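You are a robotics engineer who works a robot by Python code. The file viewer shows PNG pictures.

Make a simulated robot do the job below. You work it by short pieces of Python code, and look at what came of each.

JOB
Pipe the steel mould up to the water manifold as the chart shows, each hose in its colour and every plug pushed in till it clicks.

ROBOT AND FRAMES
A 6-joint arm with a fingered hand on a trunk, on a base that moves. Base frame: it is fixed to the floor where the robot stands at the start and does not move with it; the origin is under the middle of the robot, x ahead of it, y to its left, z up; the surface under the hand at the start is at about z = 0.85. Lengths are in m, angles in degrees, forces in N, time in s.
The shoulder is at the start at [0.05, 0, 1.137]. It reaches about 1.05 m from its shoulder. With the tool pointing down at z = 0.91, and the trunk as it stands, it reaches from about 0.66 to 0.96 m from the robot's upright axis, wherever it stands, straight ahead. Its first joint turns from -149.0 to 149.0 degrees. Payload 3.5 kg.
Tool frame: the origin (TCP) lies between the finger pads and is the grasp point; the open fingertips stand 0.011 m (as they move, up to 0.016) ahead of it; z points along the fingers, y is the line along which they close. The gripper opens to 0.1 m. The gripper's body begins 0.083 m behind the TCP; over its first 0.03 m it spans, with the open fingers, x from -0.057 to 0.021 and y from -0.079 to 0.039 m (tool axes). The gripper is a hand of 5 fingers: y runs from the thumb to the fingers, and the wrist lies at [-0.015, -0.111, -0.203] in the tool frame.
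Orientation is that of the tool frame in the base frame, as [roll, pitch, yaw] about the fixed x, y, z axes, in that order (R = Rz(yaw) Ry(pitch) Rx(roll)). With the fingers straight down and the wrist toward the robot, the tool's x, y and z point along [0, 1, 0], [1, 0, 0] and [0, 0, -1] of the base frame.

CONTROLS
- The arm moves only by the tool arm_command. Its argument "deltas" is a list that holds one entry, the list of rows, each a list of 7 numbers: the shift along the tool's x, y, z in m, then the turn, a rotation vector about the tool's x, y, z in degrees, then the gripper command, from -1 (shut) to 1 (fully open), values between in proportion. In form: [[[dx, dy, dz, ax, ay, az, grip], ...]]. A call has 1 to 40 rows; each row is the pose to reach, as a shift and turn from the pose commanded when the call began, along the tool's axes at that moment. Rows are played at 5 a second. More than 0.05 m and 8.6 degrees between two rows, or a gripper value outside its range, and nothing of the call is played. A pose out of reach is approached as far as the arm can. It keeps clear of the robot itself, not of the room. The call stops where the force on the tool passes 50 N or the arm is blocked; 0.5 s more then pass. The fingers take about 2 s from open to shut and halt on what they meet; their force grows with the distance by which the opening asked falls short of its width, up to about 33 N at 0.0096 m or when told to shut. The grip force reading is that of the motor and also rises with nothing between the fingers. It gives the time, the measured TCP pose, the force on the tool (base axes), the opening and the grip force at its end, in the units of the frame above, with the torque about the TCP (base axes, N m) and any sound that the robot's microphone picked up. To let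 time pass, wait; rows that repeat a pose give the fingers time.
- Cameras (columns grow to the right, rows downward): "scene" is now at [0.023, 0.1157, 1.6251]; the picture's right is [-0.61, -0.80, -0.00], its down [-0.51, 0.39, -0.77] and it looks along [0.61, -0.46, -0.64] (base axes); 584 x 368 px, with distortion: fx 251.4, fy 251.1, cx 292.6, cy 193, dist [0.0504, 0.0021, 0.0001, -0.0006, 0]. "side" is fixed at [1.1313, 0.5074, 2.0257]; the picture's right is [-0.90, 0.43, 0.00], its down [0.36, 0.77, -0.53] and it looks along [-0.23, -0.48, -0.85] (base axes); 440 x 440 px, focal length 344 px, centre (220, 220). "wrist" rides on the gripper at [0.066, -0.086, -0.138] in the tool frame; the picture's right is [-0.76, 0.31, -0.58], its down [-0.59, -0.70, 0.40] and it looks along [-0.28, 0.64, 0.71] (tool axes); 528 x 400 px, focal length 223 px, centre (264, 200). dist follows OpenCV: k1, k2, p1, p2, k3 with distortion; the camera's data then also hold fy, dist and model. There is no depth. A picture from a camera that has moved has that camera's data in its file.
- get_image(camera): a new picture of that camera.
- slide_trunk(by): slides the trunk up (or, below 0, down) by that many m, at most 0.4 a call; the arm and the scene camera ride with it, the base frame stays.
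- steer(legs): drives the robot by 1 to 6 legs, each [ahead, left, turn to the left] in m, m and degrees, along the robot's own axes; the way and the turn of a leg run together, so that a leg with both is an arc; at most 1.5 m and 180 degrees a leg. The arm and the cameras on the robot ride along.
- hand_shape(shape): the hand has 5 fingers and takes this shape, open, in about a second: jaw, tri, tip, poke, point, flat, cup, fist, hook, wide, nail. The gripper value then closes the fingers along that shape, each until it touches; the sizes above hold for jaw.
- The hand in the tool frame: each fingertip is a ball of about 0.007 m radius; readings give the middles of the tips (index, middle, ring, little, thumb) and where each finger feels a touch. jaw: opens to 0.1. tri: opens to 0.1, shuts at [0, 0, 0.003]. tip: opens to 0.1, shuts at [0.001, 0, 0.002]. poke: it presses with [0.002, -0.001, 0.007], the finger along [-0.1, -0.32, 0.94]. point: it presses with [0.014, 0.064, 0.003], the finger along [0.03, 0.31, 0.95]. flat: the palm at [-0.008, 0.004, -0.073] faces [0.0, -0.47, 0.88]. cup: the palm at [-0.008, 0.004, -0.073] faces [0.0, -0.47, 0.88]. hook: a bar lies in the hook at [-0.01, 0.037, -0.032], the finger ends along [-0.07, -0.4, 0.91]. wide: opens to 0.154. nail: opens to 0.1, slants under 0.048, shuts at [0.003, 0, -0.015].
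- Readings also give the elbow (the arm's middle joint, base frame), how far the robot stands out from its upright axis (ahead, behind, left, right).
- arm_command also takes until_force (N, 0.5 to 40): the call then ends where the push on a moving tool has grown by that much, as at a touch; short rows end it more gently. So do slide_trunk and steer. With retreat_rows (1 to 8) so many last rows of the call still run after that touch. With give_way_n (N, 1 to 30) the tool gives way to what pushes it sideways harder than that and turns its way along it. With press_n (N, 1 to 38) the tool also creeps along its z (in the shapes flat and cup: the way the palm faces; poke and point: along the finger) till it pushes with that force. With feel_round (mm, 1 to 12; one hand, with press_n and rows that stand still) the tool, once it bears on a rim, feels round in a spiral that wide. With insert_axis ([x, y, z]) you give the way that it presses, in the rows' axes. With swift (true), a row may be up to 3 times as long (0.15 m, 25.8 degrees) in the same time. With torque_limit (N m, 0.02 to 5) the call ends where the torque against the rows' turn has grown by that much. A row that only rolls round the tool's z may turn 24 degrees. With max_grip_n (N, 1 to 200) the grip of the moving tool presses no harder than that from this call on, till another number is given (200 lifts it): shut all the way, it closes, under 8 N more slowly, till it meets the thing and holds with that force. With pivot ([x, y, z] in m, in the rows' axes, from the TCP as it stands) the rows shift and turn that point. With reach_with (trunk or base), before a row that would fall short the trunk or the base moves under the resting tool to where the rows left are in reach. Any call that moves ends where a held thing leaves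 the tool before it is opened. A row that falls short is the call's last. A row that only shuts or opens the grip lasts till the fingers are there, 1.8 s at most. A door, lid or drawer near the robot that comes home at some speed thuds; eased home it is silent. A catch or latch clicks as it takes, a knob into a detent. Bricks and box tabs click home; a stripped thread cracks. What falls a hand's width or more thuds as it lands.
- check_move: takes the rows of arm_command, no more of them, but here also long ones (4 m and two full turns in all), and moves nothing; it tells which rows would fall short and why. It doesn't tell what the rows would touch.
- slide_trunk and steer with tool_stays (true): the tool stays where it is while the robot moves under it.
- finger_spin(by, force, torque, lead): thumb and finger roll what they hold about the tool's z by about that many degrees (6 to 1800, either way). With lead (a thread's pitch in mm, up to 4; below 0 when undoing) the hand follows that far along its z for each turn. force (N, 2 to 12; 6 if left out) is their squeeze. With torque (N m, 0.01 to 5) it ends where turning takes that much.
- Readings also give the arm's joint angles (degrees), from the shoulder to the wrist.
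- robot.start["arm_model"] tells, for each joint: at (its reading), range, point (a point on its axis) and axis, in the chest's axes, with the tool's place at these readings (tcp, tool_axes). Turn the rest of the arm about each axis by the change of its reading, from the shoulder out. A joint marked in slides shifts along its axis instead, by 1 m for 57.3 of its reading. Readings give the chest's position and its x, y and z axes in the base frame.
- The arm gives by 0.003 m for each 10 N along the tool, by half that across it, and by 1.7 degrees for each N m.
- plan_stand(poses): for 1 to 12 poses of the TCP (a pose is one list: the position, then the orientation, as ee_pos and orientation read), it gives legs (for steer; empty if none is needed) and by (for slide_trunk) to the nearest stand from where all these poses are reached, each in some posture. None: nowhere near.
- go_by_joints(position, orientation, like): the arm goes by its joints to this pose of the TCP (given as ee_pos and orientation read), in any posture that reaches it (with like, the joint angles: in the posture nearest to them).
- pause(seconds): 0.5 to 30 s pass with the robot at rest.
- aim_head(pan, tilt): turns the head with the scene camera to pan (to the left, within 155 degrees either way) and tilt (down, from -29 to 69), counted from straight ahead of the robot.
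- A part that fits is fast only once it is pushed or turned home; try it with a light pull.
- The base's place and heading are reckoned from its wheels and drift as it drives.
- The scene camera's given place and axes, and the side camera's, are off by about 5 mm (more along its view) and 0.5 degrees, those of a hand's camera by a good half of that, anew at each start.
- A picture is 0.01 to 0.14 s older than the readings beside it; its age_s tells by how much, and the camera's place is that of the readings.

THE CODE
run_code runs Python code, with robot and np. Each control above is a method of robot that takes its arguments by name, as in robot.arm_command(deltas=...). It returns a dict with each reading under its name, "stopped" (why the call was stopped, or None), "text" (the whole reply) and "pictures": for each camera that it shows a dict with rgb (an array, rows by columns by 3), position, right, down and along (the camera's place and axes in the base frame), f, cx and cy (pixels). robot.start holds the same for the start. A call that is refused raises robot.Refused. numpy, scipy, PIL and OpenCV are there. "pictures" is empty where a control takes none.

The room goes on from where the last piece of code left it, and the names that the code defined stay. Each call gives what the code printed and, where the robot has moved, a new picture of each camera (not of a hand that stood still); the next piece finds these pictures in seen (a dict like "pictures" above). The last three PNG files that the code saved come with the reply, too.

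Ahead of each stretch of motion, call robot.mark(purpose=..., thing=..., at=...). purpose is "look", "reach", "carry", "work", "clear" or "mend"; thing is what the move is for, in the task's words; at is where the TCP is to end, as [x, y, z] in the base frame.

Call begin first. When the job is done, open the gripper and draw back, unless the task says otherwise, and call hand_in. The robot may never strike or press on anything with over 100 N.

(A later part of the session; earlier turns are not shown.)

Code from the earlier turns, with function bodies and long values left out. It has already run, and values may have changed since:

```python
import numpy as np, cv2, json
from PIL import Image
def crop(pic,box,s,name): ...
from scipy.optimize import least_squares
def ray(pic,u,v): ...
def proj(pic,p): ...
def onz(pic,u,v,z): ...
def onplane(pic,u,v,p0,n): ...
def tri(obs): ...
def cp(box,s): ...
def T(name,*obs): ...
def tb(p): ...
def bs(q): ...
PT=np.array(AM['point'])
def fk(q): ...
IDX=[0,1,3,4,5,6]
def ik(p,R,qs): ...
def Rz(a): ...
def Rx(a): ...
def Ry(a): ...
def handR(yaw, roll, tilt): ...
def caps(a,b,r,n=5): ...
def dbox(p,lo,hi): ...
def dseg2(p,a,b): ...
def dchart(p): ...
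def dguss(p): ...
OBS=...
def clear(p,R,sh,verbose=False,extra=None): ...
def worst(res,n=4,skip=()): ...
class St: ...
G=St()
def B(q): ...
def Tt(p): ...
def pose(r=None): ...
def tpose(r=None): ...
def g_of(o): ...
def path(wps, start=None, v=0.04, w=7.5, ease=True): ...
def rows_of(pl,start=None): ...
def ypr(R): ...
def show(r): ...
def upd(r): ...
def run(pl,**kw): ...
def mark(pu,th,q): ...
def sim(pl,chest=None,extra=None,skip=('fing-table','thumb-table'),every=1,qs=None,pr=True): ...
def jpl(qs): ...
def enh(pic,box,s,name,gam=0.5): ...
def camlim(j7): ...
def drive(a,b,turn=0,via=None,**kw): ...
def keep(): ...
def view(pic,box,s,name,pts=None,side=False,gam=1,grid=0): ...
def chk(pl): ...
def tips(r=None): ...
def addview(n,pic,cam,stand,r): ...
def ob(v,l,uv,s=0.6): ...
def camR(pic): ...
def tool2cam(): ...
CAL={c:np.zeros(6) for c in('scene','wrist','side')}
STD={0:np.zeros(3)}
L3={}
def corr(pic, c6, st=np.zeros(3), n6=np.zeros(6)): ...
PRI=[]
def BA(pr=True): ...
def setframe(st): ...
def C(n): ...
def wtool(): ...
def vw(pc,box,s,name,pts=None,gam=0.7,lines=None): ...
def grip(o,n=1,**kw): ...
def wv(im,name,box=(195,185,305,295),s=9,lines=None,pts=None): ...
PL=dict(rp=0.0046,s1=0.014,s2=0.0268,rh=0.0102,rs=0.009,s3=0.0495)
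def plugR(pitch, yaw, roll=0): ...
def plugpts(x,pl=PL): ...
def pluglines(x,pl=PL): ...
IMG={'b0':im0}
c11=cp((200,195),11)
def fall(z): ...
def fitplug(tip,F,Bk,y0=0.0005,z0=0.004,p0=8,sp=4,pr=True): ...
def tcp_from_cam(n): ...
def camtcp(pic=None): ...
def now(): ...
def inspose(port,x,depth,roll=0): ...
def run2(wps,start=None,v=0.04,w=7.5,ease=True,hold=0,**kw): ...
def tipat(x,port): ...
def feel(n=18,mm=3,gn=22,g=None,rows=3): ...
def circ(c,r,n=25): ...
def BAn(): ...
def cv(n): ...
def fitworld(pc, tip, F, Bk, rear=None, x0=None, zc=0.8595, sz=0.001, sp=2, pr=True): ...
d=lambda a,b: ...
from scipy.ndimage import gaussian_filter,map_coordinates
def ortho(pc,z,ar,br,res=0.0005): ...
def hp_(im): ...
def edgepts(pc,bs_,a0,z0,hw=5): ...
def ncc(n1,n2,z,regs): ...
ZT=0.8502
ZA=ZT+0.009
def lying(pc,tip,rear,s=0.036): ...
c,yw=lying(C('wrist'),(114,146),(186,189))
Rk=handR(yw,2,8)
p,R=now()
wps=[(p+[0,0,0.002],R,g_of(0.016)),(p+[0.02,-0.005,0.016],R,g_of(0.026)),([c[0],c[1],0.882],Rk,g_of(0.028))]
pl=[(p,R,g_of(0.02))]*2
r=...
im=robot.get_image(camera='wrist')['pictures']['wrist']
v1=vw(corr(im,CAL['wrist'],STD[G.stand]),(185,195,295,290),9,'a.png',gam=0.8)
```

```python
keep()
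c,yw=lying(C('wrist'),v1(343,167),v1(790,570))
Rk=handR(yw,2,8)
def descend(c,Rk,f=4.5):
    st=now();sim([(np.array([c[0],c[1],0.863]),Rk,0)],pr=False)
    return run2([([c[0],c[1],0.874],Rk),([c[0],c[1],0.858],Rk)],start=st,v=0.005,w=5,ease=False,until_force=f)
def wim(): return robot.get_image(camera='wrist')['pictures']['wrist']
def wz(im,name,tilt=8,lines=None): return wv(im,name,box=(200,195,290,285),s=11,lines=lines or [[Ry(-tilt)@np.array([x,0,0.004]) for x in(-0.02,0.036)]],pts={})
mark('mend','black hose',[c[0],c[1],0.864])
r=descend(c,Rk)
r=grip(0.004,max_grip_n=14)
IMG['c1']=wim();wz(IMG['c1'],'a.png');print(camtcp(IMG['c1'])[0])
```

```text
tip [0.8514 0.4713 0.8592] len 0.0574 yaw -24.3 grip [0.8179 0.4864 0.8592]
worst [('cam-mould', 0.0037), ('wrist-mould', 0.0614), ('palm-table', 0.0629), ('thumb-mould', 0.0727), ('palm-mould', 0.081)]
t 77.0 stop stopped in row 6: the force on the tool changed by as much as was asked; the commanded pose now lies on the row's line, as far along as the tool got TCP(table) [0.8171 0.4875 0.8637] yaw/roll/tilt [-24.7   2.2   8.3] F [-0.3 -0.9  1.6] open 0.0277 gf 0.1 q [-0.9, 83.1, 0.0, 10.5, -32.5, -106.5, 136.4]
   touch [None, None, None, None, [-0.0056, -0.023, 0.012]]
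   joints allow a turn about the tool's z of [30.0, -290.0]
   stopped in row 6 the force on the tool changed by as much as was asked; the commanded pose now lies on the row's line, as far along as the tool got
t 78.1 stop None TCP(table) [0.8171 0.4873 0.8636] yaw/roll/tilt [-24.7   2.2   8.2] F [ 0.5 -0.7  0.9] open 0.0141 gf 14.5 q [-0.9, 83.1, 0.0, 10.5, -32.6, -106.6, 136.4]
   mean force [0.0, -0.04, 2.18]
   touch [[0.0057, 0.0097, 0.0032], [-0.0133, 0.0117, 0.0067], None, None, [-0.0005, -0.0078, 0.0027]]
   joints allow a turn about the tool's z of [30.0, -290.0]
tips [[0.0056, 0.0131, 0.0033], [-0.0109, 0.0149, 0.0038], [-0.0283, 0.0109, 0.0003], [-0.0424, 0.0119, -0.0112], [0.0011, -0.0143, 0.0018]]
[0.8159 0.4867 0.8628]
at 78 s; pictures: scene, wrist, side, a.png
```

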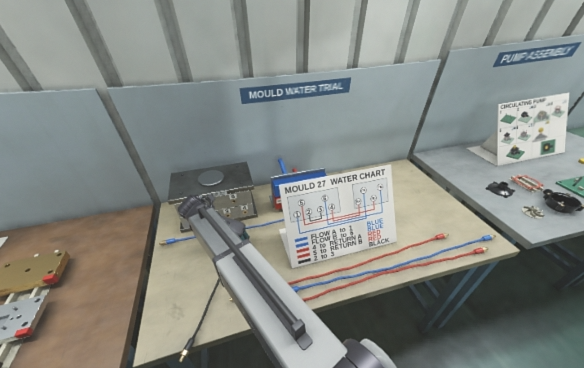

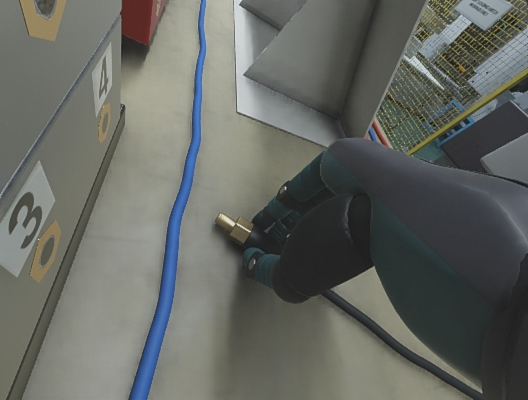

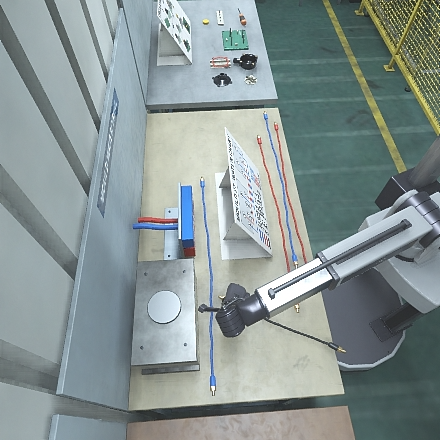

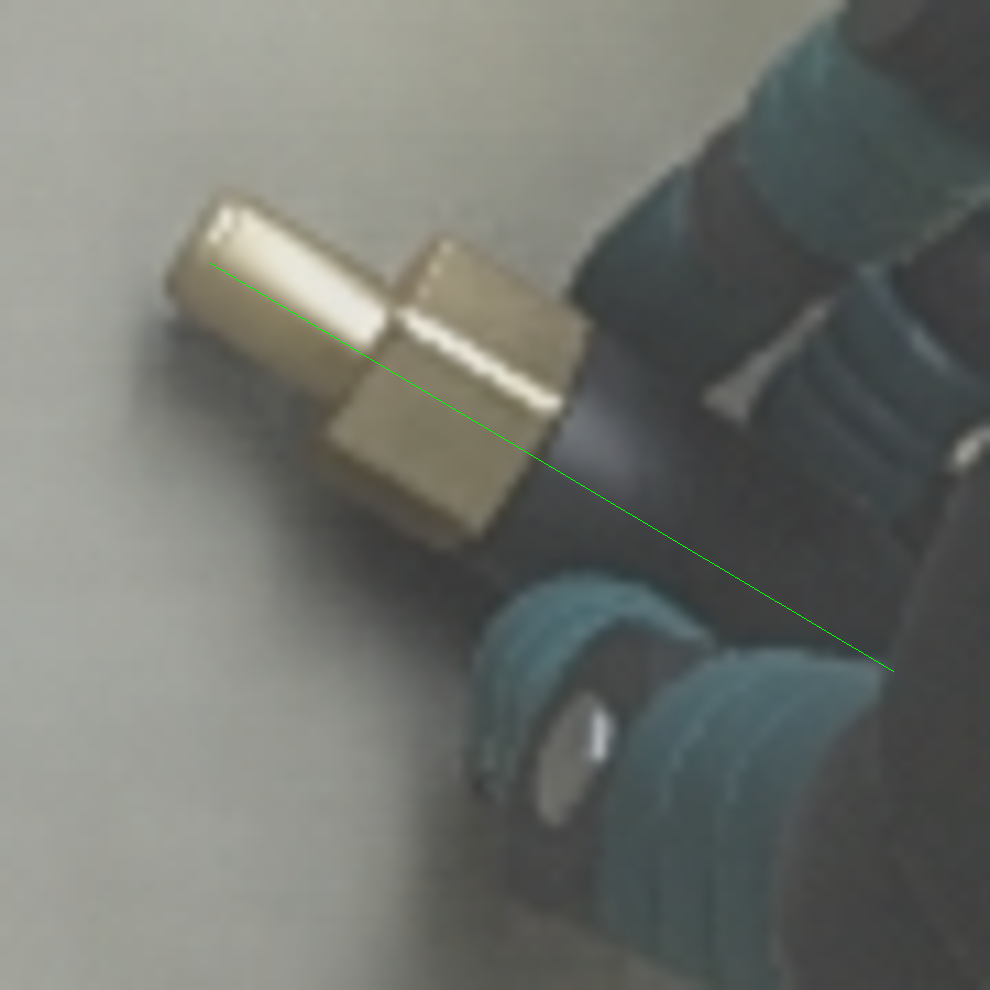

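```python
keep()
PL.update(rh=0.0096,s1=0.014,s2=0.0258)
def pnp(pic,obs,pr=True):
    # obs: list of (3D point, uv, sigma); returns corrected picture
    f=lambda n:np.r_[np.concatenate([(proj(corr(pic,CAL['wrist'],STD[G.stand],n),np.array(o[0]))-o[1])/o[2] for o in obs]),n/np.array([0.0012]*3+[0.0015]*3)]
    s=least_squares(f,np.zeros(6),x_scale=1e-3)
    if pr: print('pnp shift mm',(s.x[:3]*1000).round(1),'deg',np.degrees(s.x[3:]).round(2),'res',s.fun[:-6].round(1))
    return corr(pic,CAL['wrist'],STD[G.stand],s.x)
def tcp_of(pc):
    wt=wtool();R=camR(pc)@camR(wt).T;return pc['position']-R@wt['position'],R
def findport(pc,c,rng=0.004,pr=False):
    # match a brass-hex / dark-disc template on the face plane; returns the pixel of the centre
    res=0.0004;n=int((0.016+rng)/res);g=np.arange(-n,n+1)*res;Bq,Zq=np.meshgrid(c[1]+g,c[2]+g)
    rgb=pc['rgb'].astype(float);yel=(rgb[...,0]-rgb[...,2])/(rgb.sum(2)+30)*3
    u0=proj(pc,np.array(c));h=int(min(45,max(12,0.022*pc['f']/np.linalg.norm(pc['position']-c)*1.4)))
    xs=np.arange(max(0,int(u0[0])-h),min(rgb.shape[1],int(u0[0])+h+1));ys=np.arange(max(0,int(u0[1])-h),min(rgb.shape[0],int(u0[1])+h+1))
    if len(xs)<8 or len(ys)<8: return None
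    U,V=np.meshgrid(xs,ys);obsv=yel[V,U]
    def model(du):
        acc=0
        for ox in(-.33,0,.33):
            for oy in(-.33,0,.33):
                d=((U+ox-du[0]-pc['cx'])/pc['f'])[...,None]*pc['right']+((V+oy-du[1]-pc['cy'])/pc['f'])[...,None]*pc['down']+pc['along']
                t=(c[0]-pc['position'][0])/d[...,0];y=pc['position'][1]+t*d[...,1]-c[1];z=pc['position'][2]+t*d[...,2]-c[2]
                hx=np.maximum(np.abs(y),np.abs(y)*0.5+np.abs(z)*0.866)
                acc=acc+((hx<0.0104)&(np.hypot(y,z)>0.0056)&(t>0))
        return gaussian_filter(acc/9.,0.8)
    m=model((0,0));mask=cv2.dilate((m>0.05).astype(np.uint8),np.ones((7,7),np.uint8))>0
    def score(du):
        o=map_coordinates(yel,[V[mask]+du[1],U[mask]+du[0]],order=1,mode='nearest');return np.corrcoef(o,m[mask])[0,1]
    R_=rng*pc['f']/np.linalg.norm(pc['position']-c);gs=np.arange(-R_,R_+0.1,0.7);best=max(((score((a,b)),a,b) for a in gs for b in gs))
    from scipy.optimize import minimize
    s=minimize(lambda du:-score(du),best[1:],method='Nelder-Mead',options=dict(xatol=0.03,initial_simplex=np.array(best[1:])+np.array([[0,0],[.5,0],[0,.5]])))
    if pr: print('port',np.round(c,3),'shift',s.x.round(2),'ncc',round(-s.fun,2))
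    return u0+s.x,-s.fun
def locate(pic,names,rng=0.004,pr=True,minc=0.7):
    pc=corr(pic,CAL['wrist'],STD[G.stand]);obs=[]
    for k in names:
        u=proj(pc,L3[k])
        if not(5<u[0]<523 and 5<u[1]<395) or (L3[k]-pc['position'])@pc['along']<0.02: continue
        f=findport(pc,L3[k],rng,pr)
        if f and f[1]>minc: obs.append((L3[k],f[0],0.35))
    return pnp(pic,obs,pr) if obs else pc
pc=locate(IMG['c1'],['p2','p3','p4','p6']);p,R=tcp_of(pc);print('tcp',p,ypr(R))
tipw=onz(pc,*c11(198,242),ZA);hb=onz(pc,*c11(522,440),ZA);print('tip tool',R.T@(tipw-p),'hexback',R.T@(hb-p))
xa=fitplug(c11(198,242),[c11(440,235),c11(395,315),c11(325,432),c11(312,455)],[c11(592,323),c11(555,412),c11(480,532),c11(455,548)])
```

```text
port [0.924 0.517 0.895] shift [ 0.08 -1.69] ncc 0.97
port [0.924 0.447 0.895] shift [-0.38 -0.05] ncc 0.95
pnp shift mm [ 0.8  0.4 -0.9] deg [0.01 0.   0.  ] res [ 0.   0.2  0.1 -0.3]
tcp [0.8156 0.4876 0.8636] [-24.6486   2.1505   8.2895]
tip tool [0.0364 0.0013 0.0098] hexback [0.0107 0.001  0.006 ]
tip [0.0356 0.0031 0.0126] pitch,yaw,roll [13.6  3.1 12.1] centre [0.     0.0012 0.004 ] cost 11.7
at 78 s; pictures: none, as the robot has not moved
```

```python
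def inhand_table(pc,tip,back):
    p,R=tcp_of(pc);t=R.T@(onz(pc,*tip,ZA)-p);h=R.T@(onz(pc,*back,ZA)-p);d=(t-h)/np.linalg.norm(t-h)
    x=np.r_[t,np.degrees(np.arcsin(d[2])),np.degrees(np.arctan2(d[1],d[0])),0];print('in hand',x.round(4));return x
X=inhand_table(pc,c11(198,242),c11(522,440));port=L3['p3']
p1,R1=inspose(port,X,-0.035)
st=tcp_of(pc)
wps=[(st[0]+[0.0,0.003,0.015],handR(-19,1,8)),(p1,R1)];sim(path(wps,start=st),pr=False)
mark('carry','black hose',p1)
r=run2(wps,start=st,v=0.025);print(r['fingertips'])
IMG['c2']=wim();wz(IMG['c2'],'a.png')
def blend(a,b,name,box=(200,195,290,285),s=11):
    A=a['rgb'].astype(float).mean(2);Bb=b['rgb'].astype(float).mean(2)
    o=np.stack([A,Bb,Bb],-1);o=((o/255)**0.7*255).astype(np.uint8);im=Image.fromarray(o).crop(box);im.resize((im.width*s,im.height*s),Image.BICUBIC).save(name)
blend(IMG['c1'],IMG['c2'],'b.png')
pc=locate(IMG['c2'],['p1','p2','p3','p4','p5','p6']);st=tcp_of(pc);print(st[0],ypr(st[1]),'tip-port',(st[0]+st[1]@X[:3]-port)*1000)
```

```text
in hand [0.0364 0.0013 0.0098 8.3194 0.8037 0.    ]
worst [('cam-mould', 0.0109), ('fing-mould', 0.0571), ('thumb-mould', 0.0587), ('palm-mould', 0.0609), ('palm-table', 0.0714)]
t 79.8 stop None TCP(table) [0.8532 0.5179 0.8989] yaw/roll/tilt [1.1 0.2 8.1] F [ 0.  -0.6 -0.1] open 0.012 gf 13.8 q [-2.7, 86.4, 0.0, 9.6, -37.0, -94.6, 115.1]
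   touch [[0.0071, 0.0086, 0.0028], [-0.0099, 0.0087, 0.0042], None, None, [0.0001, -0.0078, 0.0024]]
   joints allow a turn about the tool's z of [50.0, -260.0]
[[0.0056, 0.0131, 0.0033], [-0.0098, 0.014, 0.0047], [-0.028, 0.0086, 0.0008], [-0.0429, 0.01, -0.0104], [0.0008, -0.0138, 0.0015]]
port [0.923 0.588 0.895] shift [ 1.02 -2.12] ncc 0.94
port [0.924 0.517 0.895] shift [ 0.03 -0.55] ncc 0.93
port [0.924 0.447 0.895] shift [-0.43  0.17] ncc 0.88
port [0.924 0.482 0.966] shift [-0.2   0.36] ncc 0.94
pnp shift mm [ 0.4  0.5 -1.3] deg [ 0.02  0.02 -0.02] res [ 0.   0.5  0.2 -0.1  0.7 -0.7 -0.6  0.1]
[0.8523 0.5182 0.899 ] [1.054  0.1031 8.1653] tip-port [-33.928    0.6013  -0.7427]
at 80 s; pictures: scene, wrist, side, a.png, b.png
```

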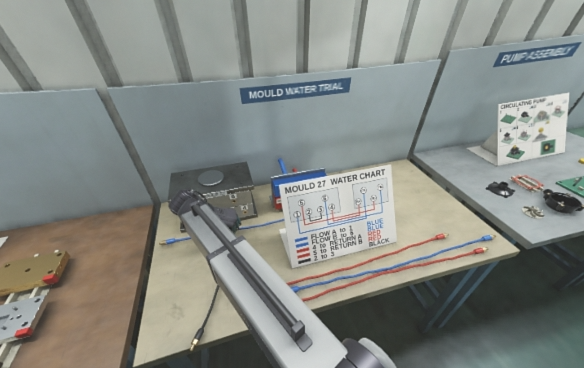

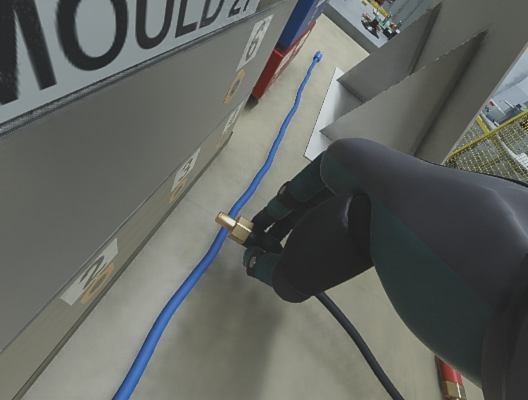

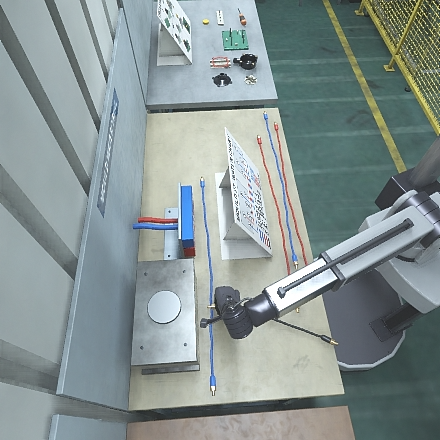

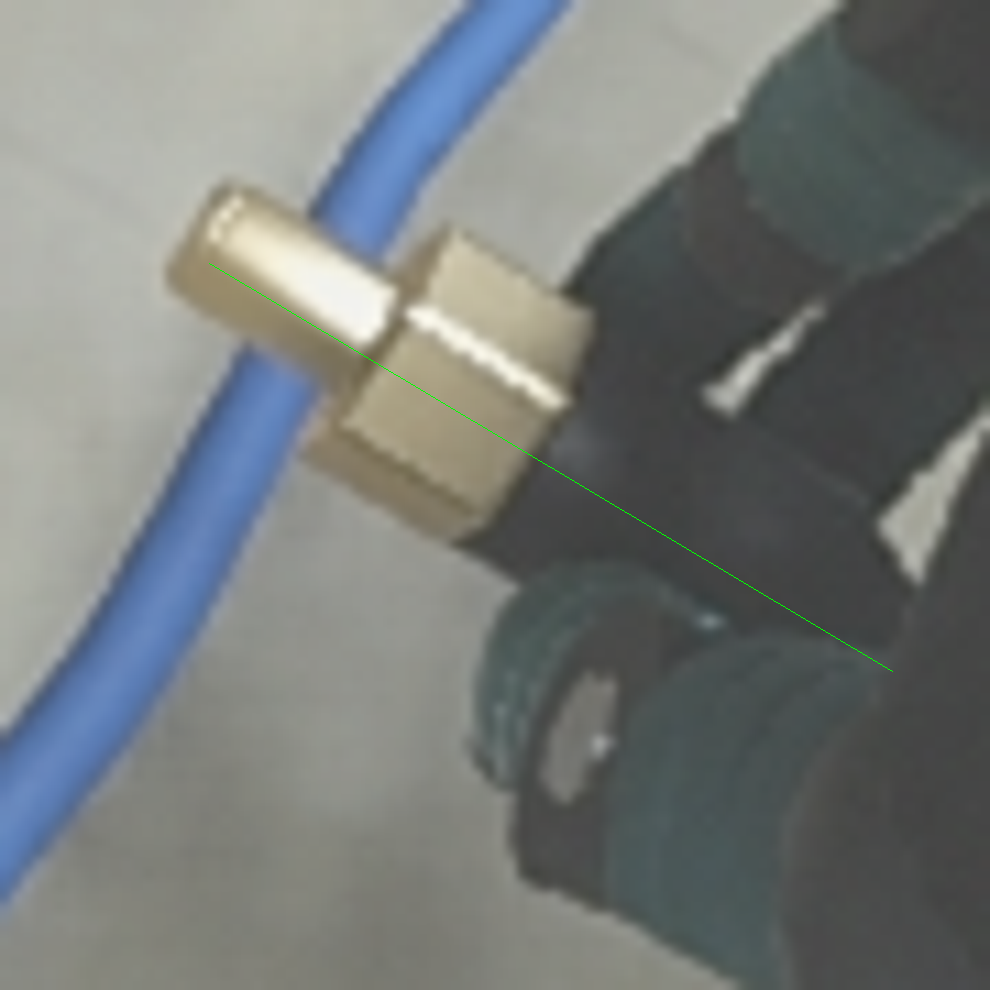

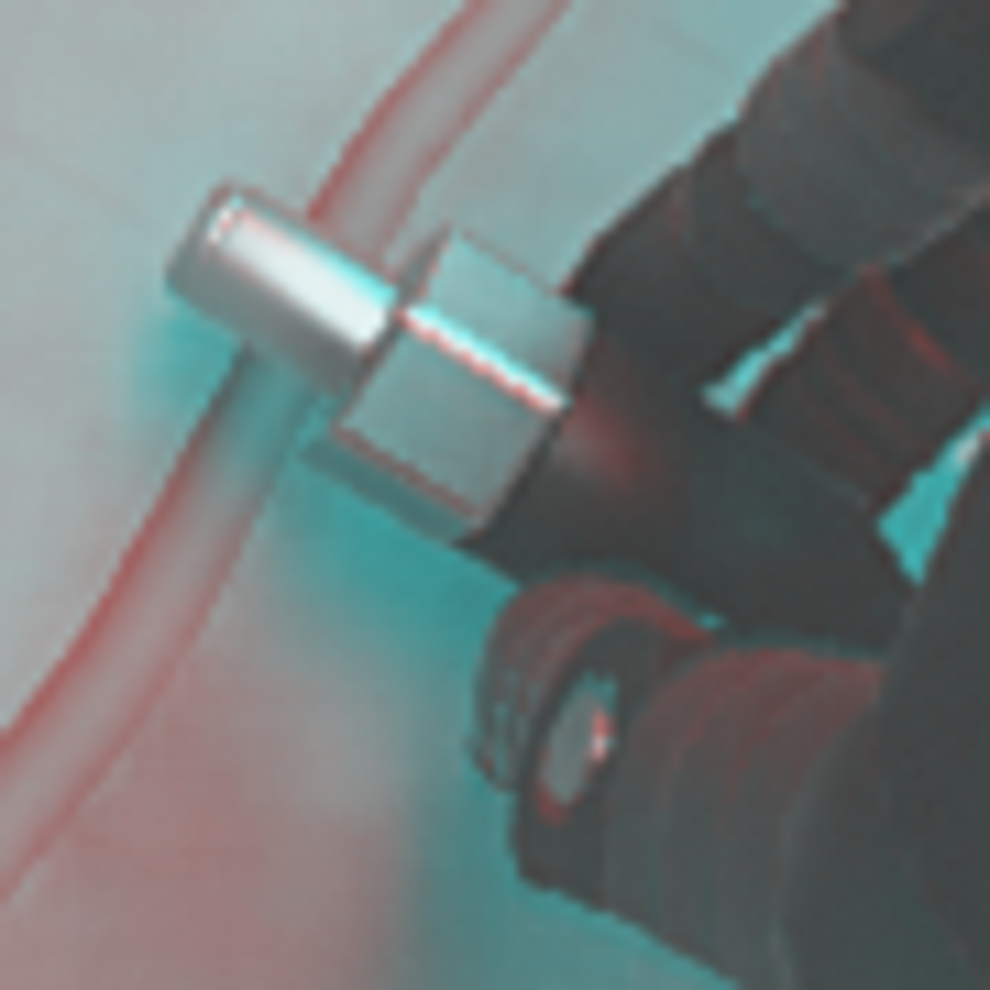

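```python
keep()
def inhand(tipuv,z,pitch,yaw):
    t=onz(wtool(),*tipuv,z);x=np.r_[t,pitch,yaw,0];print('in hand',x.round(4));return x
X=inhand(c11(198,232),0.0083,5.8,0.8)
def feed(port,X,st,roll=0,f=6.0,depth=0.016,off=(0,0),**kw):
    port=np.array(port)+[0,off[0],off[1]]
    p1,R1=inspose(port,X,-0.006,roll);pl=path([(p1,R1)],start=st,v=0.005,ease=False)
    pl+=path([(p1+[0.006+depth,0,0],R1)],start=(p1,R1),v=0.0025,ease=False)
    r=robot.arm_command(deltas=[rows_of(pl,st)],until_force=f,**kw);upd(r);print('rows',len(pl));tipat(X,port);return r
sim([(inspose(port,X,0.014)[0],inspose(port,X,0)[1],0)],pr=False)
mark('work','black hose plug into port 3',inspose(port,X,0.014)[0])
r=feed(port,X,st)
wz(wim(),'a.png')
```

```text
in hand [0.037  0.0011 0.0083 5.8    0.8    0.    ]
worst [('fing-mould', 0.0084), ('thumb-mould', 0.0086), ('palm-mould', 0.009), ('cam-mould', 0.0166), ('wrist-mould', 0.0224)]
t 82.9 stop stopped in row 13: the force on the tool changed by as much as was asked; the commanded pose now lies on the row's line, as far along as the tool got TCP(table) [0.8927 0.5178 0.9003] yaw/roll/tilt [ 0.7 -0.   6.1] F [ 1.7  0.  -0.6] open 0.0119 gf 14.1 q [-1.2, 86.9, 0.0, 12.0, -36.5, -95.5, 112.6]
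   touch [[0.0078, 0.0101, 0.003], [-0.0099, 0.0089, 0.0043], None, None, [0.0014, -0.0085, 0.0029]]
   joints allow a turn about the tool's z of [40.0, -250.0]
   stopped in row 13 the force on the tool changed by as much as was asked; the commanded pose now lies on the row's line, as far along as the tool got
rows 15
tip-port (mm) [5.7 0.1 0.5] axis [1.    0.003 0.007]
at 83 s; pictures: scene, wrist, side, a.png
```

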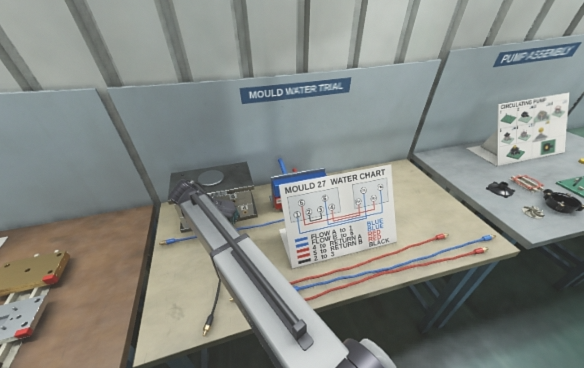

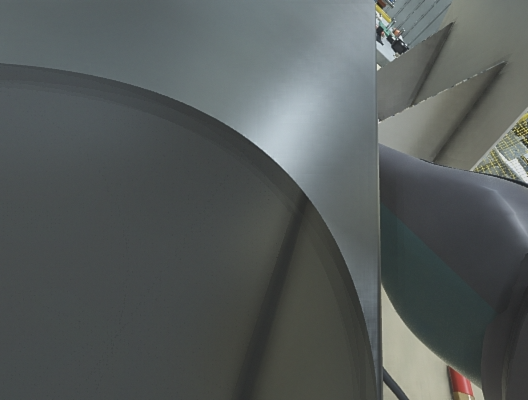

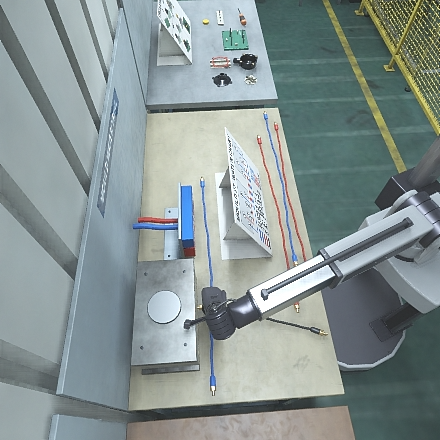

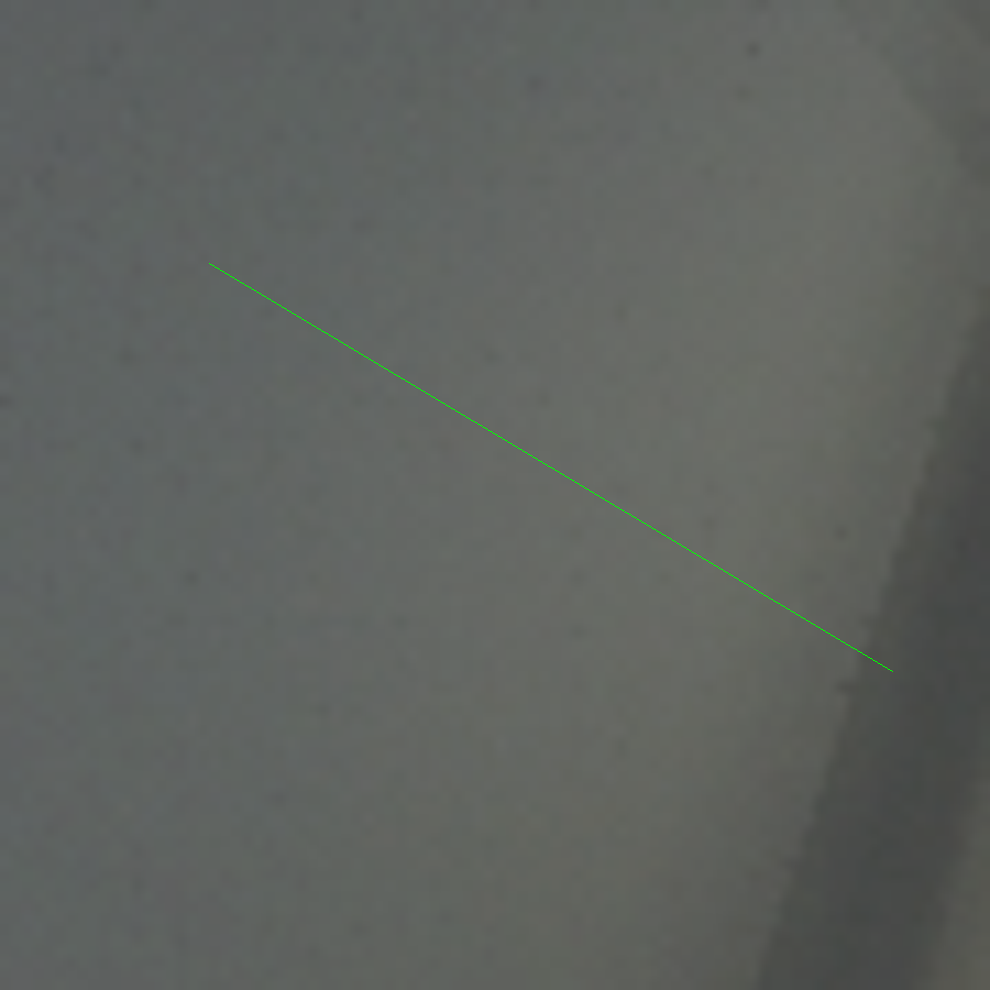

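```python
keep()
def push(d,f=22,gn=26,step=0.002,hold=0):
    p,R=now();n=int(np.ceil(abs(d)/step));G.grip=g_of(0.002)
    pl=[(p+[d*(i+1)/n,0,0],R,G.grip) for i in range(n)];pl+=[pl[-1]]*hold
    r=robot.arm_command(deltas=[rows_of(pl,(p,R))],until_force=f,max_grip_n=gn);upd(r);print(r['fingertips']);return r
r=push(0.014);tipat(X,port);print(r['text'][-400:])
```

```text
t 84.8 stop None TCP(table) [0.9008 0.516  0.9   ] yaw/roll/tilt [0.5 0.2 5.6] F [-12.5  -2.4   1.6] open 0.0065 gf 16.5 q [-0.8, 86.9, 0.0, 12.7, -36.5, -96.0, 112.4]
   touch [[0.0046, 0.009, 0.0038], [-0.012, 0.0087, 0.005], [-0.0234, 0.0057, 0.0019], None, [-0.0038, -0.0092, 0.0027]]
   joints allow a turn about the tool's z of [40.0, -250.0]
[[0.0048, 0.0127, 0.0033], [-0.012, 0.0141, 0.0053], [-0.028, 0.0086, 0.0008], [-0.0434, 0.0071, -0.0123], [-0.0039, -0.0134, 0.0024]]
tip-port (mm) [14.4 -1.2  0.4] axis [ 1.    -0.006 -0.001]
 12.7, -36.5, -96.0, 112.4]
elbow: [0.9341, 0.267, 1.1067]
joints allow a turn about the tool's z of: [40.0, -250.0]
trunk travel left (down, up): [-0.632, 0.078]
robot x, y, heading: [0.2812, 0.2586, -0.3]
stands out: [0.846, 0.335, 0.31, 0.31]
chest position: [0.2793, 0.2625, 1.138]
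chest axes: [[1.0, -0.0032, 0.0016], [0.0032, 1.0, -0.0009], [-0.0016, 0.0009, 1.0]]
head pan, tilt: [-37.3, 39.9]
at 85 s; pictures: scene, wrist, side
```

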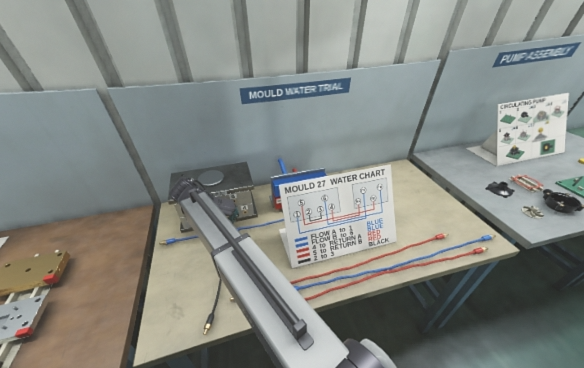

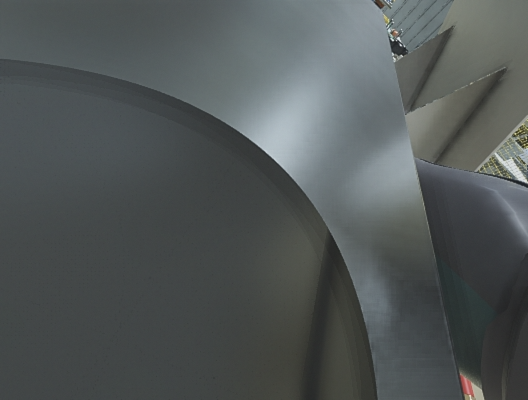

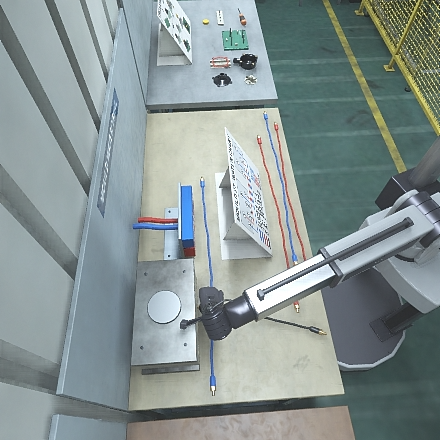

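```python
keep()
vw(C('side'),(180,280,240,340),14,'a.png',gam=1)
r=push(0.008,f=14,gn=33);tipat(X,port);print([l for l in r['text'].split('\n') if 'sound' in l or 'click' in l])
D=corr(robot.get_image(camera='side')['pictures']['side'],CAL['side']);vw(D,(180,280,240,340),14,'b.png',gam=1)
```

```text
t 86.1 stop None TCP(table) [0.9083 0.5159 0.9005] yaw/roll/tilt [0.3 0.3 5.5] F [-23.4  -4.1   3. ] open 0.0057 gf 13.8 q [-0.6, 86.9, 0.0, 13.2, -36.5, -96.2, 112.0]
   touch [[0.0057, 0.0087, 0.0054], [-0.0117, 0.0093, 0.0052], [-0.0263, 0.0061, 0.002], None, [-0.0061, -0.0086, 0.004]]
   joints allow a turn about the tool's z of [40.0, -250.0]
   heard snap
[[0.0048, 0.0127, 0.0033], [-0.0126, 0.013, 0.0053], [-0.0294, 0.008, 0.0008], [-0.0434, 0.0071, -0.0123], [-0.0058, -0.0139, 0.0027]]
tip-port (mm) [21. -2.  1.] axis [ 1.    -0.007 -0.006]
[]
at 86 s; pictures: scene, wrist, side, a.png, b.png
```

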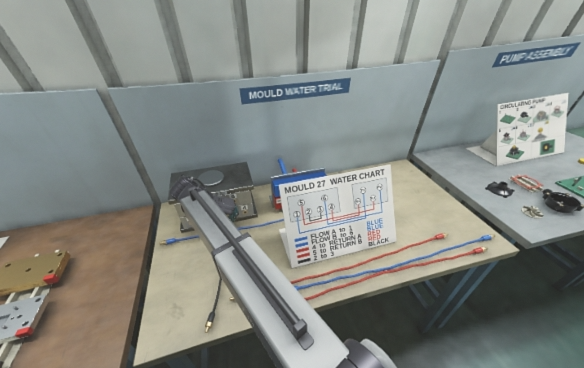

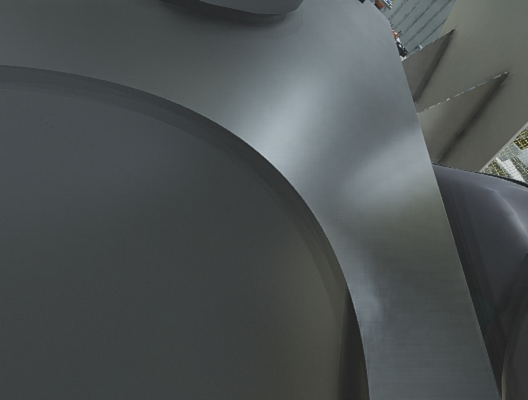

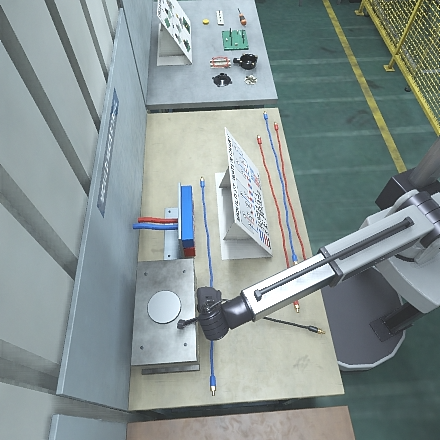

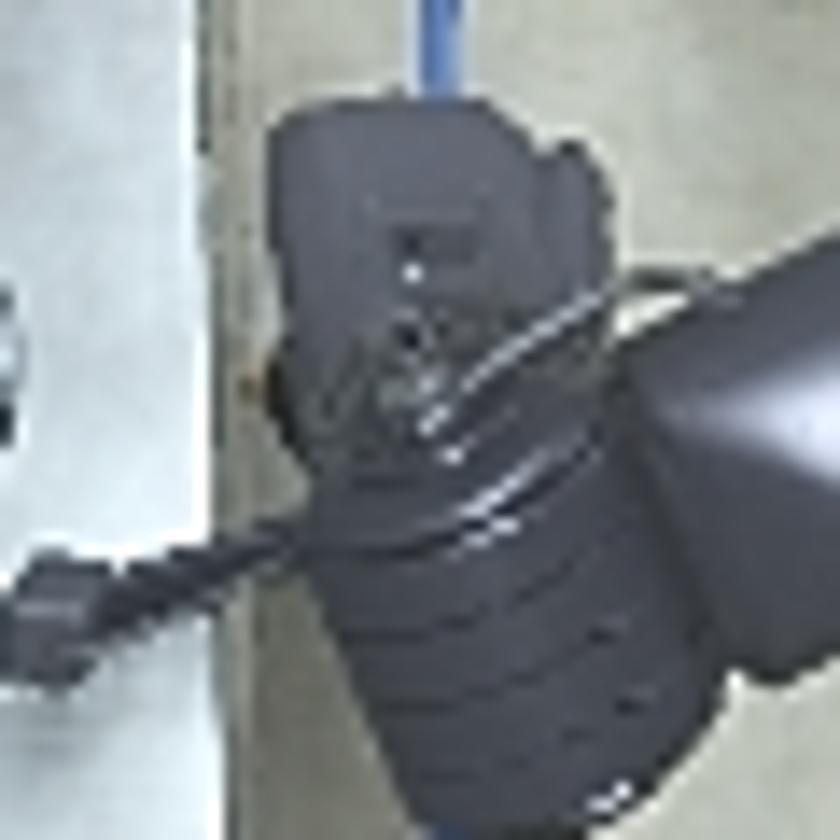

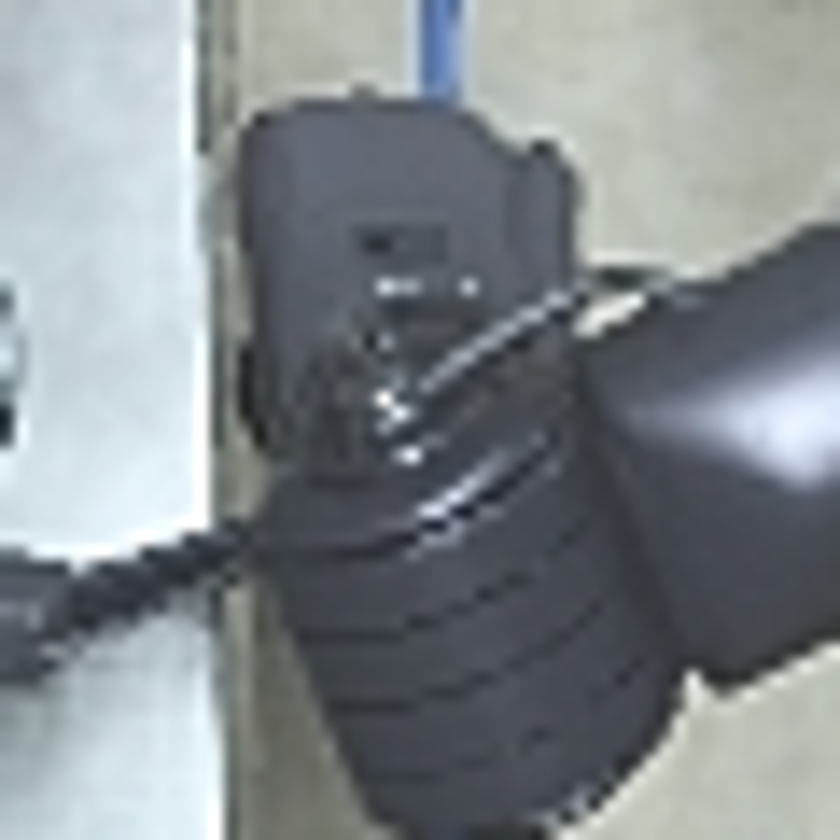

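```python
def relmove(d,n=4,g=None,hold=2,**kw):
    p,R=tpose();g=G.grip if g is None else g
    pl=[(p+np.array(d)*(i+1)/n,R,g) for i in range(n)];pl+=[pl[-1]]*hold
    r=robot.arm_command(deltas=[rows_of(pl,(p,R))],**kw);G.grip=g;upd(r);return r
mark('work','black hose plug in port 3, light pull',tpose()[0]+[-0.012,0,0])
r=relmove([-0.016,0,0],n=4,hold=0);tipat(X,port);print(r['fingertips'])
```

```text
t 87.1 stop None TCP(table) [0.9021 0.5166 0.9   ] yaw/roll/tilt [0.6 0.2 6.2] F [ 8.4 -1.2  2.6] open 0.0058 gf 13.4 q [-0.9, 86.9, 0.0, 12.5, -36.7, -95.6, 112.5]
   touch [[0.0065, 0.008, 0.0057], [-0.0109, 0.0084, 0.0046], None, None, [-0.0013, -0.0098, 0.004]]
   joints allow a turn about the tool's z of [40.0, -250.0]
tip-port (mm) [14.9 -1.5  0.3] axis [ 1.    -0.001  0.007]
[[0.0071, 0.0122, 0.0031], [-0.0109, 0.0125, 0.0048], [-0.0278, 0.0047, -0.0001], [-0.0434, 0.0071, -0.0123], [-0.0008, -0.0153, 0.0035]]
at 87 s; pictures: scene, wrist, side
```

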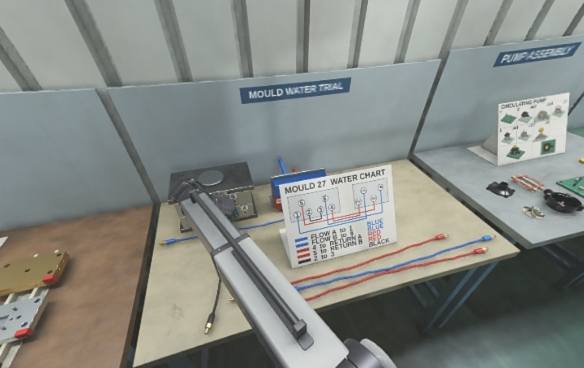

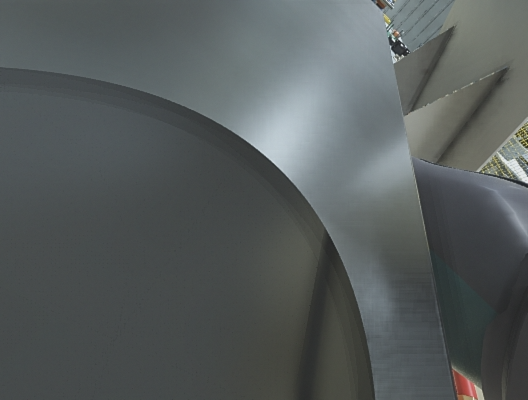

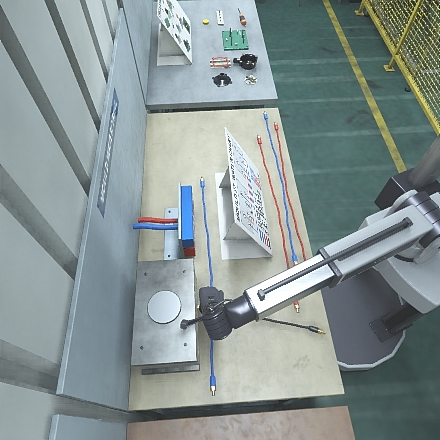

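```python
keep()
def release(back=0.06,up=0.05,o=0.032,R2=None,thing='hose',side=0.0):
    p,R=tpose();g=g_of(o);tg=p+[-back,side,up];mark('clear',thing,tg)
    pl=[(p+[0.001,0,0],R,g)]*3+path([(p+[-0.012,0,0.012],R,g),(tg,R if R2 is None else R2,g)],start=(p,R),v=0.025)
    pl=[(a,b,g) for a,b,_ in pl];sim(pl,pr=False);r=robot.arm_command(deltas=[rows_of(pl,(p,R))]);G.grip=g;return upd(r)
D=C('side');c,yw=lying(D,(326.5,333.2),(310,329));c2,yw2=lying(C('scene'),(205,335),(213,312))
def feas(pl,base,h=None,qs=None,pr=False):
    # base=(a,b,chest z); returns the least margins
    Rc=np.array(G.r['chest axes']).T if h is None else Rz(h);c=B(base);q=np.array(qs if qs is not None else G.r['joint angles'],float);sh=Tt(c+Rc@PT[1]);m=dict(slide=9,bend=99,j5=999,j7=999,j1=999,clr=9);wc=None
    for p,R,g in pl:
        q,e=ik(Rc.T@(B(p)-c),Rc.T@G.RT@R,q)
        m['slide']=min(m['slide'],q[3],19-q[3]);m['bend']=min(m['bend'],q[5]-camlim(q[6]));m['j5']=min(m['j5'],164-abs(q[4]));m['j7']=min(m['j7'],172-abs(q[6]));m['j1']=min(m['j1'],147-abs(q[0]))
        w=worst(clear(p,R,sh)[0],1,('fing-table','thumb-table'))[0]
        if w[1]<m['clr']: m['clr']=w[1];wc=w[0]
        if pr: print(p.round(3),q[IDX].round(0),w)
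    return {k:round(float(v),3) for k,v in m.items()},wc
def keyp(L): return [(np.array(p,float),handR(*o),0) for p,o in L]
K=keyp([((0.75,0.56,0.96),(40,0,8)),((0.62,0.60,0.95),(110,0,8)),((c[0],c[1],0.90),(yw,2,8)),((c[0],c[1],0.863),(yw,2,8)),((0.62,0.69,0.90),(115,0,8)),((0.74,0.68,0.91),(50,0,8)),((0.85,0.588,0.90),(0,0,8)),((0.908,0.588,0.90),(0,0,6))])
for a in(0.167,0.19):
  for b in(0.34,0.25,0.2,0.15,0.1):
    for z in(1.137,1.21): print(a,b,z,feas(K,[a,b,z]))
```

```text
tip [0.4996 0.6237 0.8592] len 0.0546 yaw 161.6 grip [0.5331 0.6125 0.8592]
tip [0.5    0.6205 0.8592] len 0.0631 yaw 158.1 grip [0.5366 0.6057 0.8592]
0.167 0.34 1.137 ({'slide': -7.501, 'bend': 15.647, 'j5': 124.78, 'j7': 51.375, 'j1': 126.987, 'clr': 0.0}, 'thumb-mould')
0.167 0.34 1.21 ({'slide': -6.859, 'bend': 20.213, 'j5': 120.1, 'j7': 47.835, 'j1': 126.984, 'clr': 0.0}, 'thumb-mould')
0.167 0.25 1.137 ({'slide': -5.094, 'bend': 12.173, 'j5': 126.741, 'j7': 46.41, 'j1': 120.6, 'clr': 0.0}, 'thumb-mould')
0.167 0.25 1.21 ({'slide': -4.265, 'bend': 16.547, 'j5': 123.841, 'j7': 43.181, 'j1': 120.598, 'clr': 0.0}, 'thumb-mould')
0.167 0.2 1.137 ({'slide': -3.381, 'bend': 10.377, 'j5': 126.508, 'j7': 43.89, 'j1': 117.608, 'clr': 0.0}, 'thumb-mould')
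0.167 0.2 1.21 ({'slide': -2.61, 'bend': 14.713, 'j5': 125.771, 'j7': 40.83, 'j1': 117.607, 'clr': 0.0}, 'thumb-mould')
0.167 0.15 1.137 ({'slide': -1.925, 'bend': 8.74, 'j5': 126.36, 'j7': 41.533, 'j1': 114.64, 'clr': 0.0}, 'thumb-mould')
0.167 0.15 1.21 ({'slide': -2.287, 'bend': 13.019, 'j5': 125.789, 'j7': 38.637, 'j1': 114.64, 'clr': 0.0}, 'thumb-mould')
0.167 0.1 1.137 ({'slide': -3.771, 'bend': 7.258, 'j5': 126.276, 'j7': 39.33, 'j1': 111.707, 'clr': 0.0}, 'thumb-mould')
0.167 0.1 1.21 ({'slide': -4.12, 'bend': 11.46, 'j5': 125.841, 'j7': 36.591, 'j1': 111.707, 'clr': 0.0}, 'thumb-mould')
0.19 0.34 1.137 ({'slide': -8.71, 'bend': 15.226, 'j5': 124.788, 'j7': 50.505, 'j1': 125.354, 'clr': 0.0}, 'thumb-mould')
0.19 0.34 1.21 ({'slide': -8.003, 'bend': 19.929, 'j5': 119.502, 'j7': 46.878, 'j1': 125.351, 'clr': 0.0}, 'thumb-mould')
0.19 0.25 1.137 ({'slide': -6.166, 'bend': 11.633, 'j5': 126.59, 'j7': 45.446, 'j1': 118.967, 'clr': 0.0}, 'thumb-mould')
0.19 0.25 1.21 ({'slide': -5.298, 'bend': 16.195, 'j5': 123.854, 'j7': 42.156, 'j1': 118.966, 'clr': 0.0}, 'thumb-mould')
0.19 0.2 1.137 ({'slide': -4.373, 'bend': 9.818, 'j5': 126.401, 'j7': 42.891, 'j1': 115.972, 'clr': 0.0}, 'thumb-mould')
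0.19 0.2 1.21 ({'slide': -3.57, 'bend': 14.336, 'j5': 125.71, 'j7': 39.782, 'j1': 115.971, 'clr': 0.0}, 'thumb-mould')
0.19 0.15 1.137 ({'slide': -2.382, 'bend': 8.179, 'j5': 126.292, 'j7': 40.509, 'j1': 112.637, 'clr': 0.0}, 'thumb-mould')
0.19 0.15 1.21 ({'slide': -1.64, 'bend': 12.627, 'j5': 125.768, 'j7': 37.574, 'j1': 112.637, 'clr': 0.0}, 'thumb-mould')
0.19 0.1 1.137 ({'slide': -2.792, 'bend': 6.702, 'j5': 126.24, 'j7': 38.29, 'j1': 109.783, 'clr': 0.0}, 'thumb-mould')
0.19 0.1 1.21 ({'slide': -3.148, 'bend': 11.054, 'j5': 125.851, 'j7': 35.521, 'j1': 109.783, 'clr': 0.0}, 'thumb-mould')
at 87 s; pictures: none, as the robot has not moved
```

```python
for base in([0.0,0.344,1.137],[-0.02,0.344,1.137],[0.0,0.30,1.137]):
    print(base,feas(keyp([((0.66,0.54,0.96),(5,0,8)),((0.6,0.58,0.95),(80,0,8)),((c[0],c[1],0.90),(yw,2,8)),((c[0],c[1],0.863),(yw,2,8)),((0.56,0.68,0.90),(125,0,22))]),base))
r=release(back=0.07,up=0.055,thing='black hose',R2=handR(15,0,8))
```

```text
[0.0, 0.344, 1.137] ({'slide': -0.184, 'bend': 16.464, 'j5': 124.705, 'j7': 60.979, 'j1': 140.157, 'clr': 0.063}, 'palm-table')
[-0.02, 0.344, 1.137] ({'slide': 0.866, 'bend': 16.994, 'j5': 124.708, 'j7': 61.589, 'j1': 139.621, 'clr': 0.063}, 'palm-table')
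[0.0, 0.3, 1.137] ({'slide': 0.933, 'bend': 14.421, 'j5': 125.557, 'j7': 58.139, 'j1': 137.687, 'clr': 0.063}, 'palm-table')
worst [('fing-mould', 0.0054), ('thumb-mould', 0.0056), ('palm-mould', 0.0065), ('cam-mould', 0.017), ('wrist-mould', 0.0201)]
t 89.3 stop None TCP(table) [0.828  0.5188 0.9552] yaw/roll/tilt [15.1 -0.3  7.8] F [-0.9 -0.   1.1] open 0.0336 gf 0.0 q [-3.3, 91.6, 0.0, 6.7, -37.3, -90.8, 101.1]
   joints allow a turn about the tool's z of [50.0, -230.0]
at 89 s; pictures: scene, wrist, side
```

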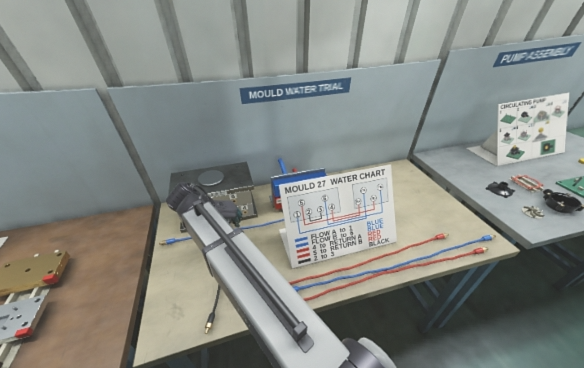

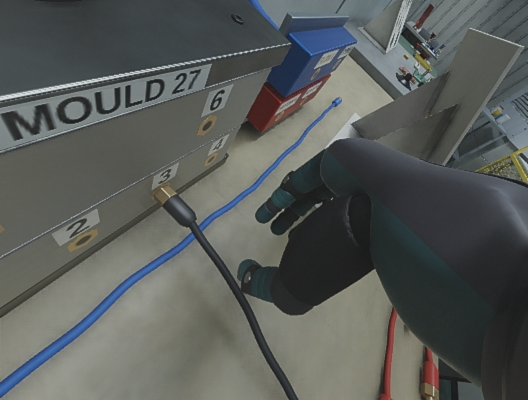

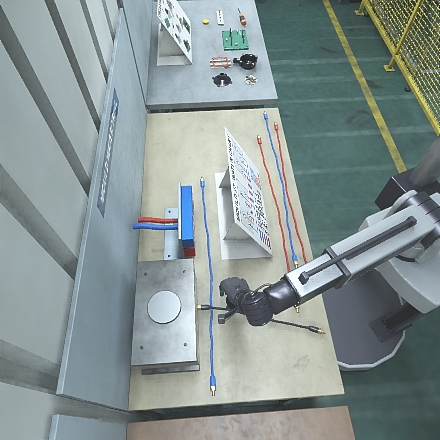

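```python
keep();addview('W12',seen['wrist'],'wrist',3,G.r)
v1=vw(C('wrist'),(135,150,225,240),11,'a.png',dict(p3=L3['p3'],p4=L3['p4']),gam=0.8)
v2=vw(C('wrist'),(230,0,370,145),7,'b.png',{k:L3[k] for k in('FA','FB','RA','RB')},gam=0.8)
D=C('side');c,yw=lying(D,(326.5,333.2),(310,329),s=0.039)
mark('reach','black hose, free plug',[0.65,0.5,0.955])
r=drive(-0.015,0.325);G.stand=4;STD[4]=STD[3].copy()
wps=[([0.60,0.56,0.94],handR(85,0,8),None),([c[0],c[1],0.893],handR(160,2,9),g_of(0.032))]
pl=path(wps);sim(pl,pr=False)
if chk(pl):
    mark('reach','black hose, free plug',pl[-1][0]);r=run2(wps,w=8)
```

```text
tip [0.4996 0.6237 0.8592] len 0.0546 yaw 161.6 grip [0.5359 0.6115 0.8592]
t 90.9 stop None TCP(table) [0.6439 0.4942 0.9519] yaw/roll/tilt [14.9 -0.3  7.5] F [ 0.3  1.5 -0.6] open 0.0336 gf 0.0 q [-3.3, 91.5, 0.0, 6.8, -37.3, -90.8, 101.2]
base(table) [-0.0143  0.3272  0.    ] [0.102, 0.3079, -0.5] chest [-0.0182  0.327   1.1369]
worst [('palm-table', 0.092), ('fing-chart', 0.1272), ('wrist-table', 0.1416), ('palm-chart', 0.1498), ('cam-table', 0.1813)]
every row is in reach
t 95.5 stop None TCP(table) [0.5363 0.6126 0.8938] yaw/roll/tilt [160.    2.2   9.1] F [0.1 0.1 0.2] open 0.0334 gf 0.2 q [5.6, 84.6, 0.0, 2.9, 38.6, -70.5, -60.4]
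   joints allow a turn about the tool's z of [40.0, -80.0]
at 95 s; pictures: scene, wrist, side, a.png, b.png
```

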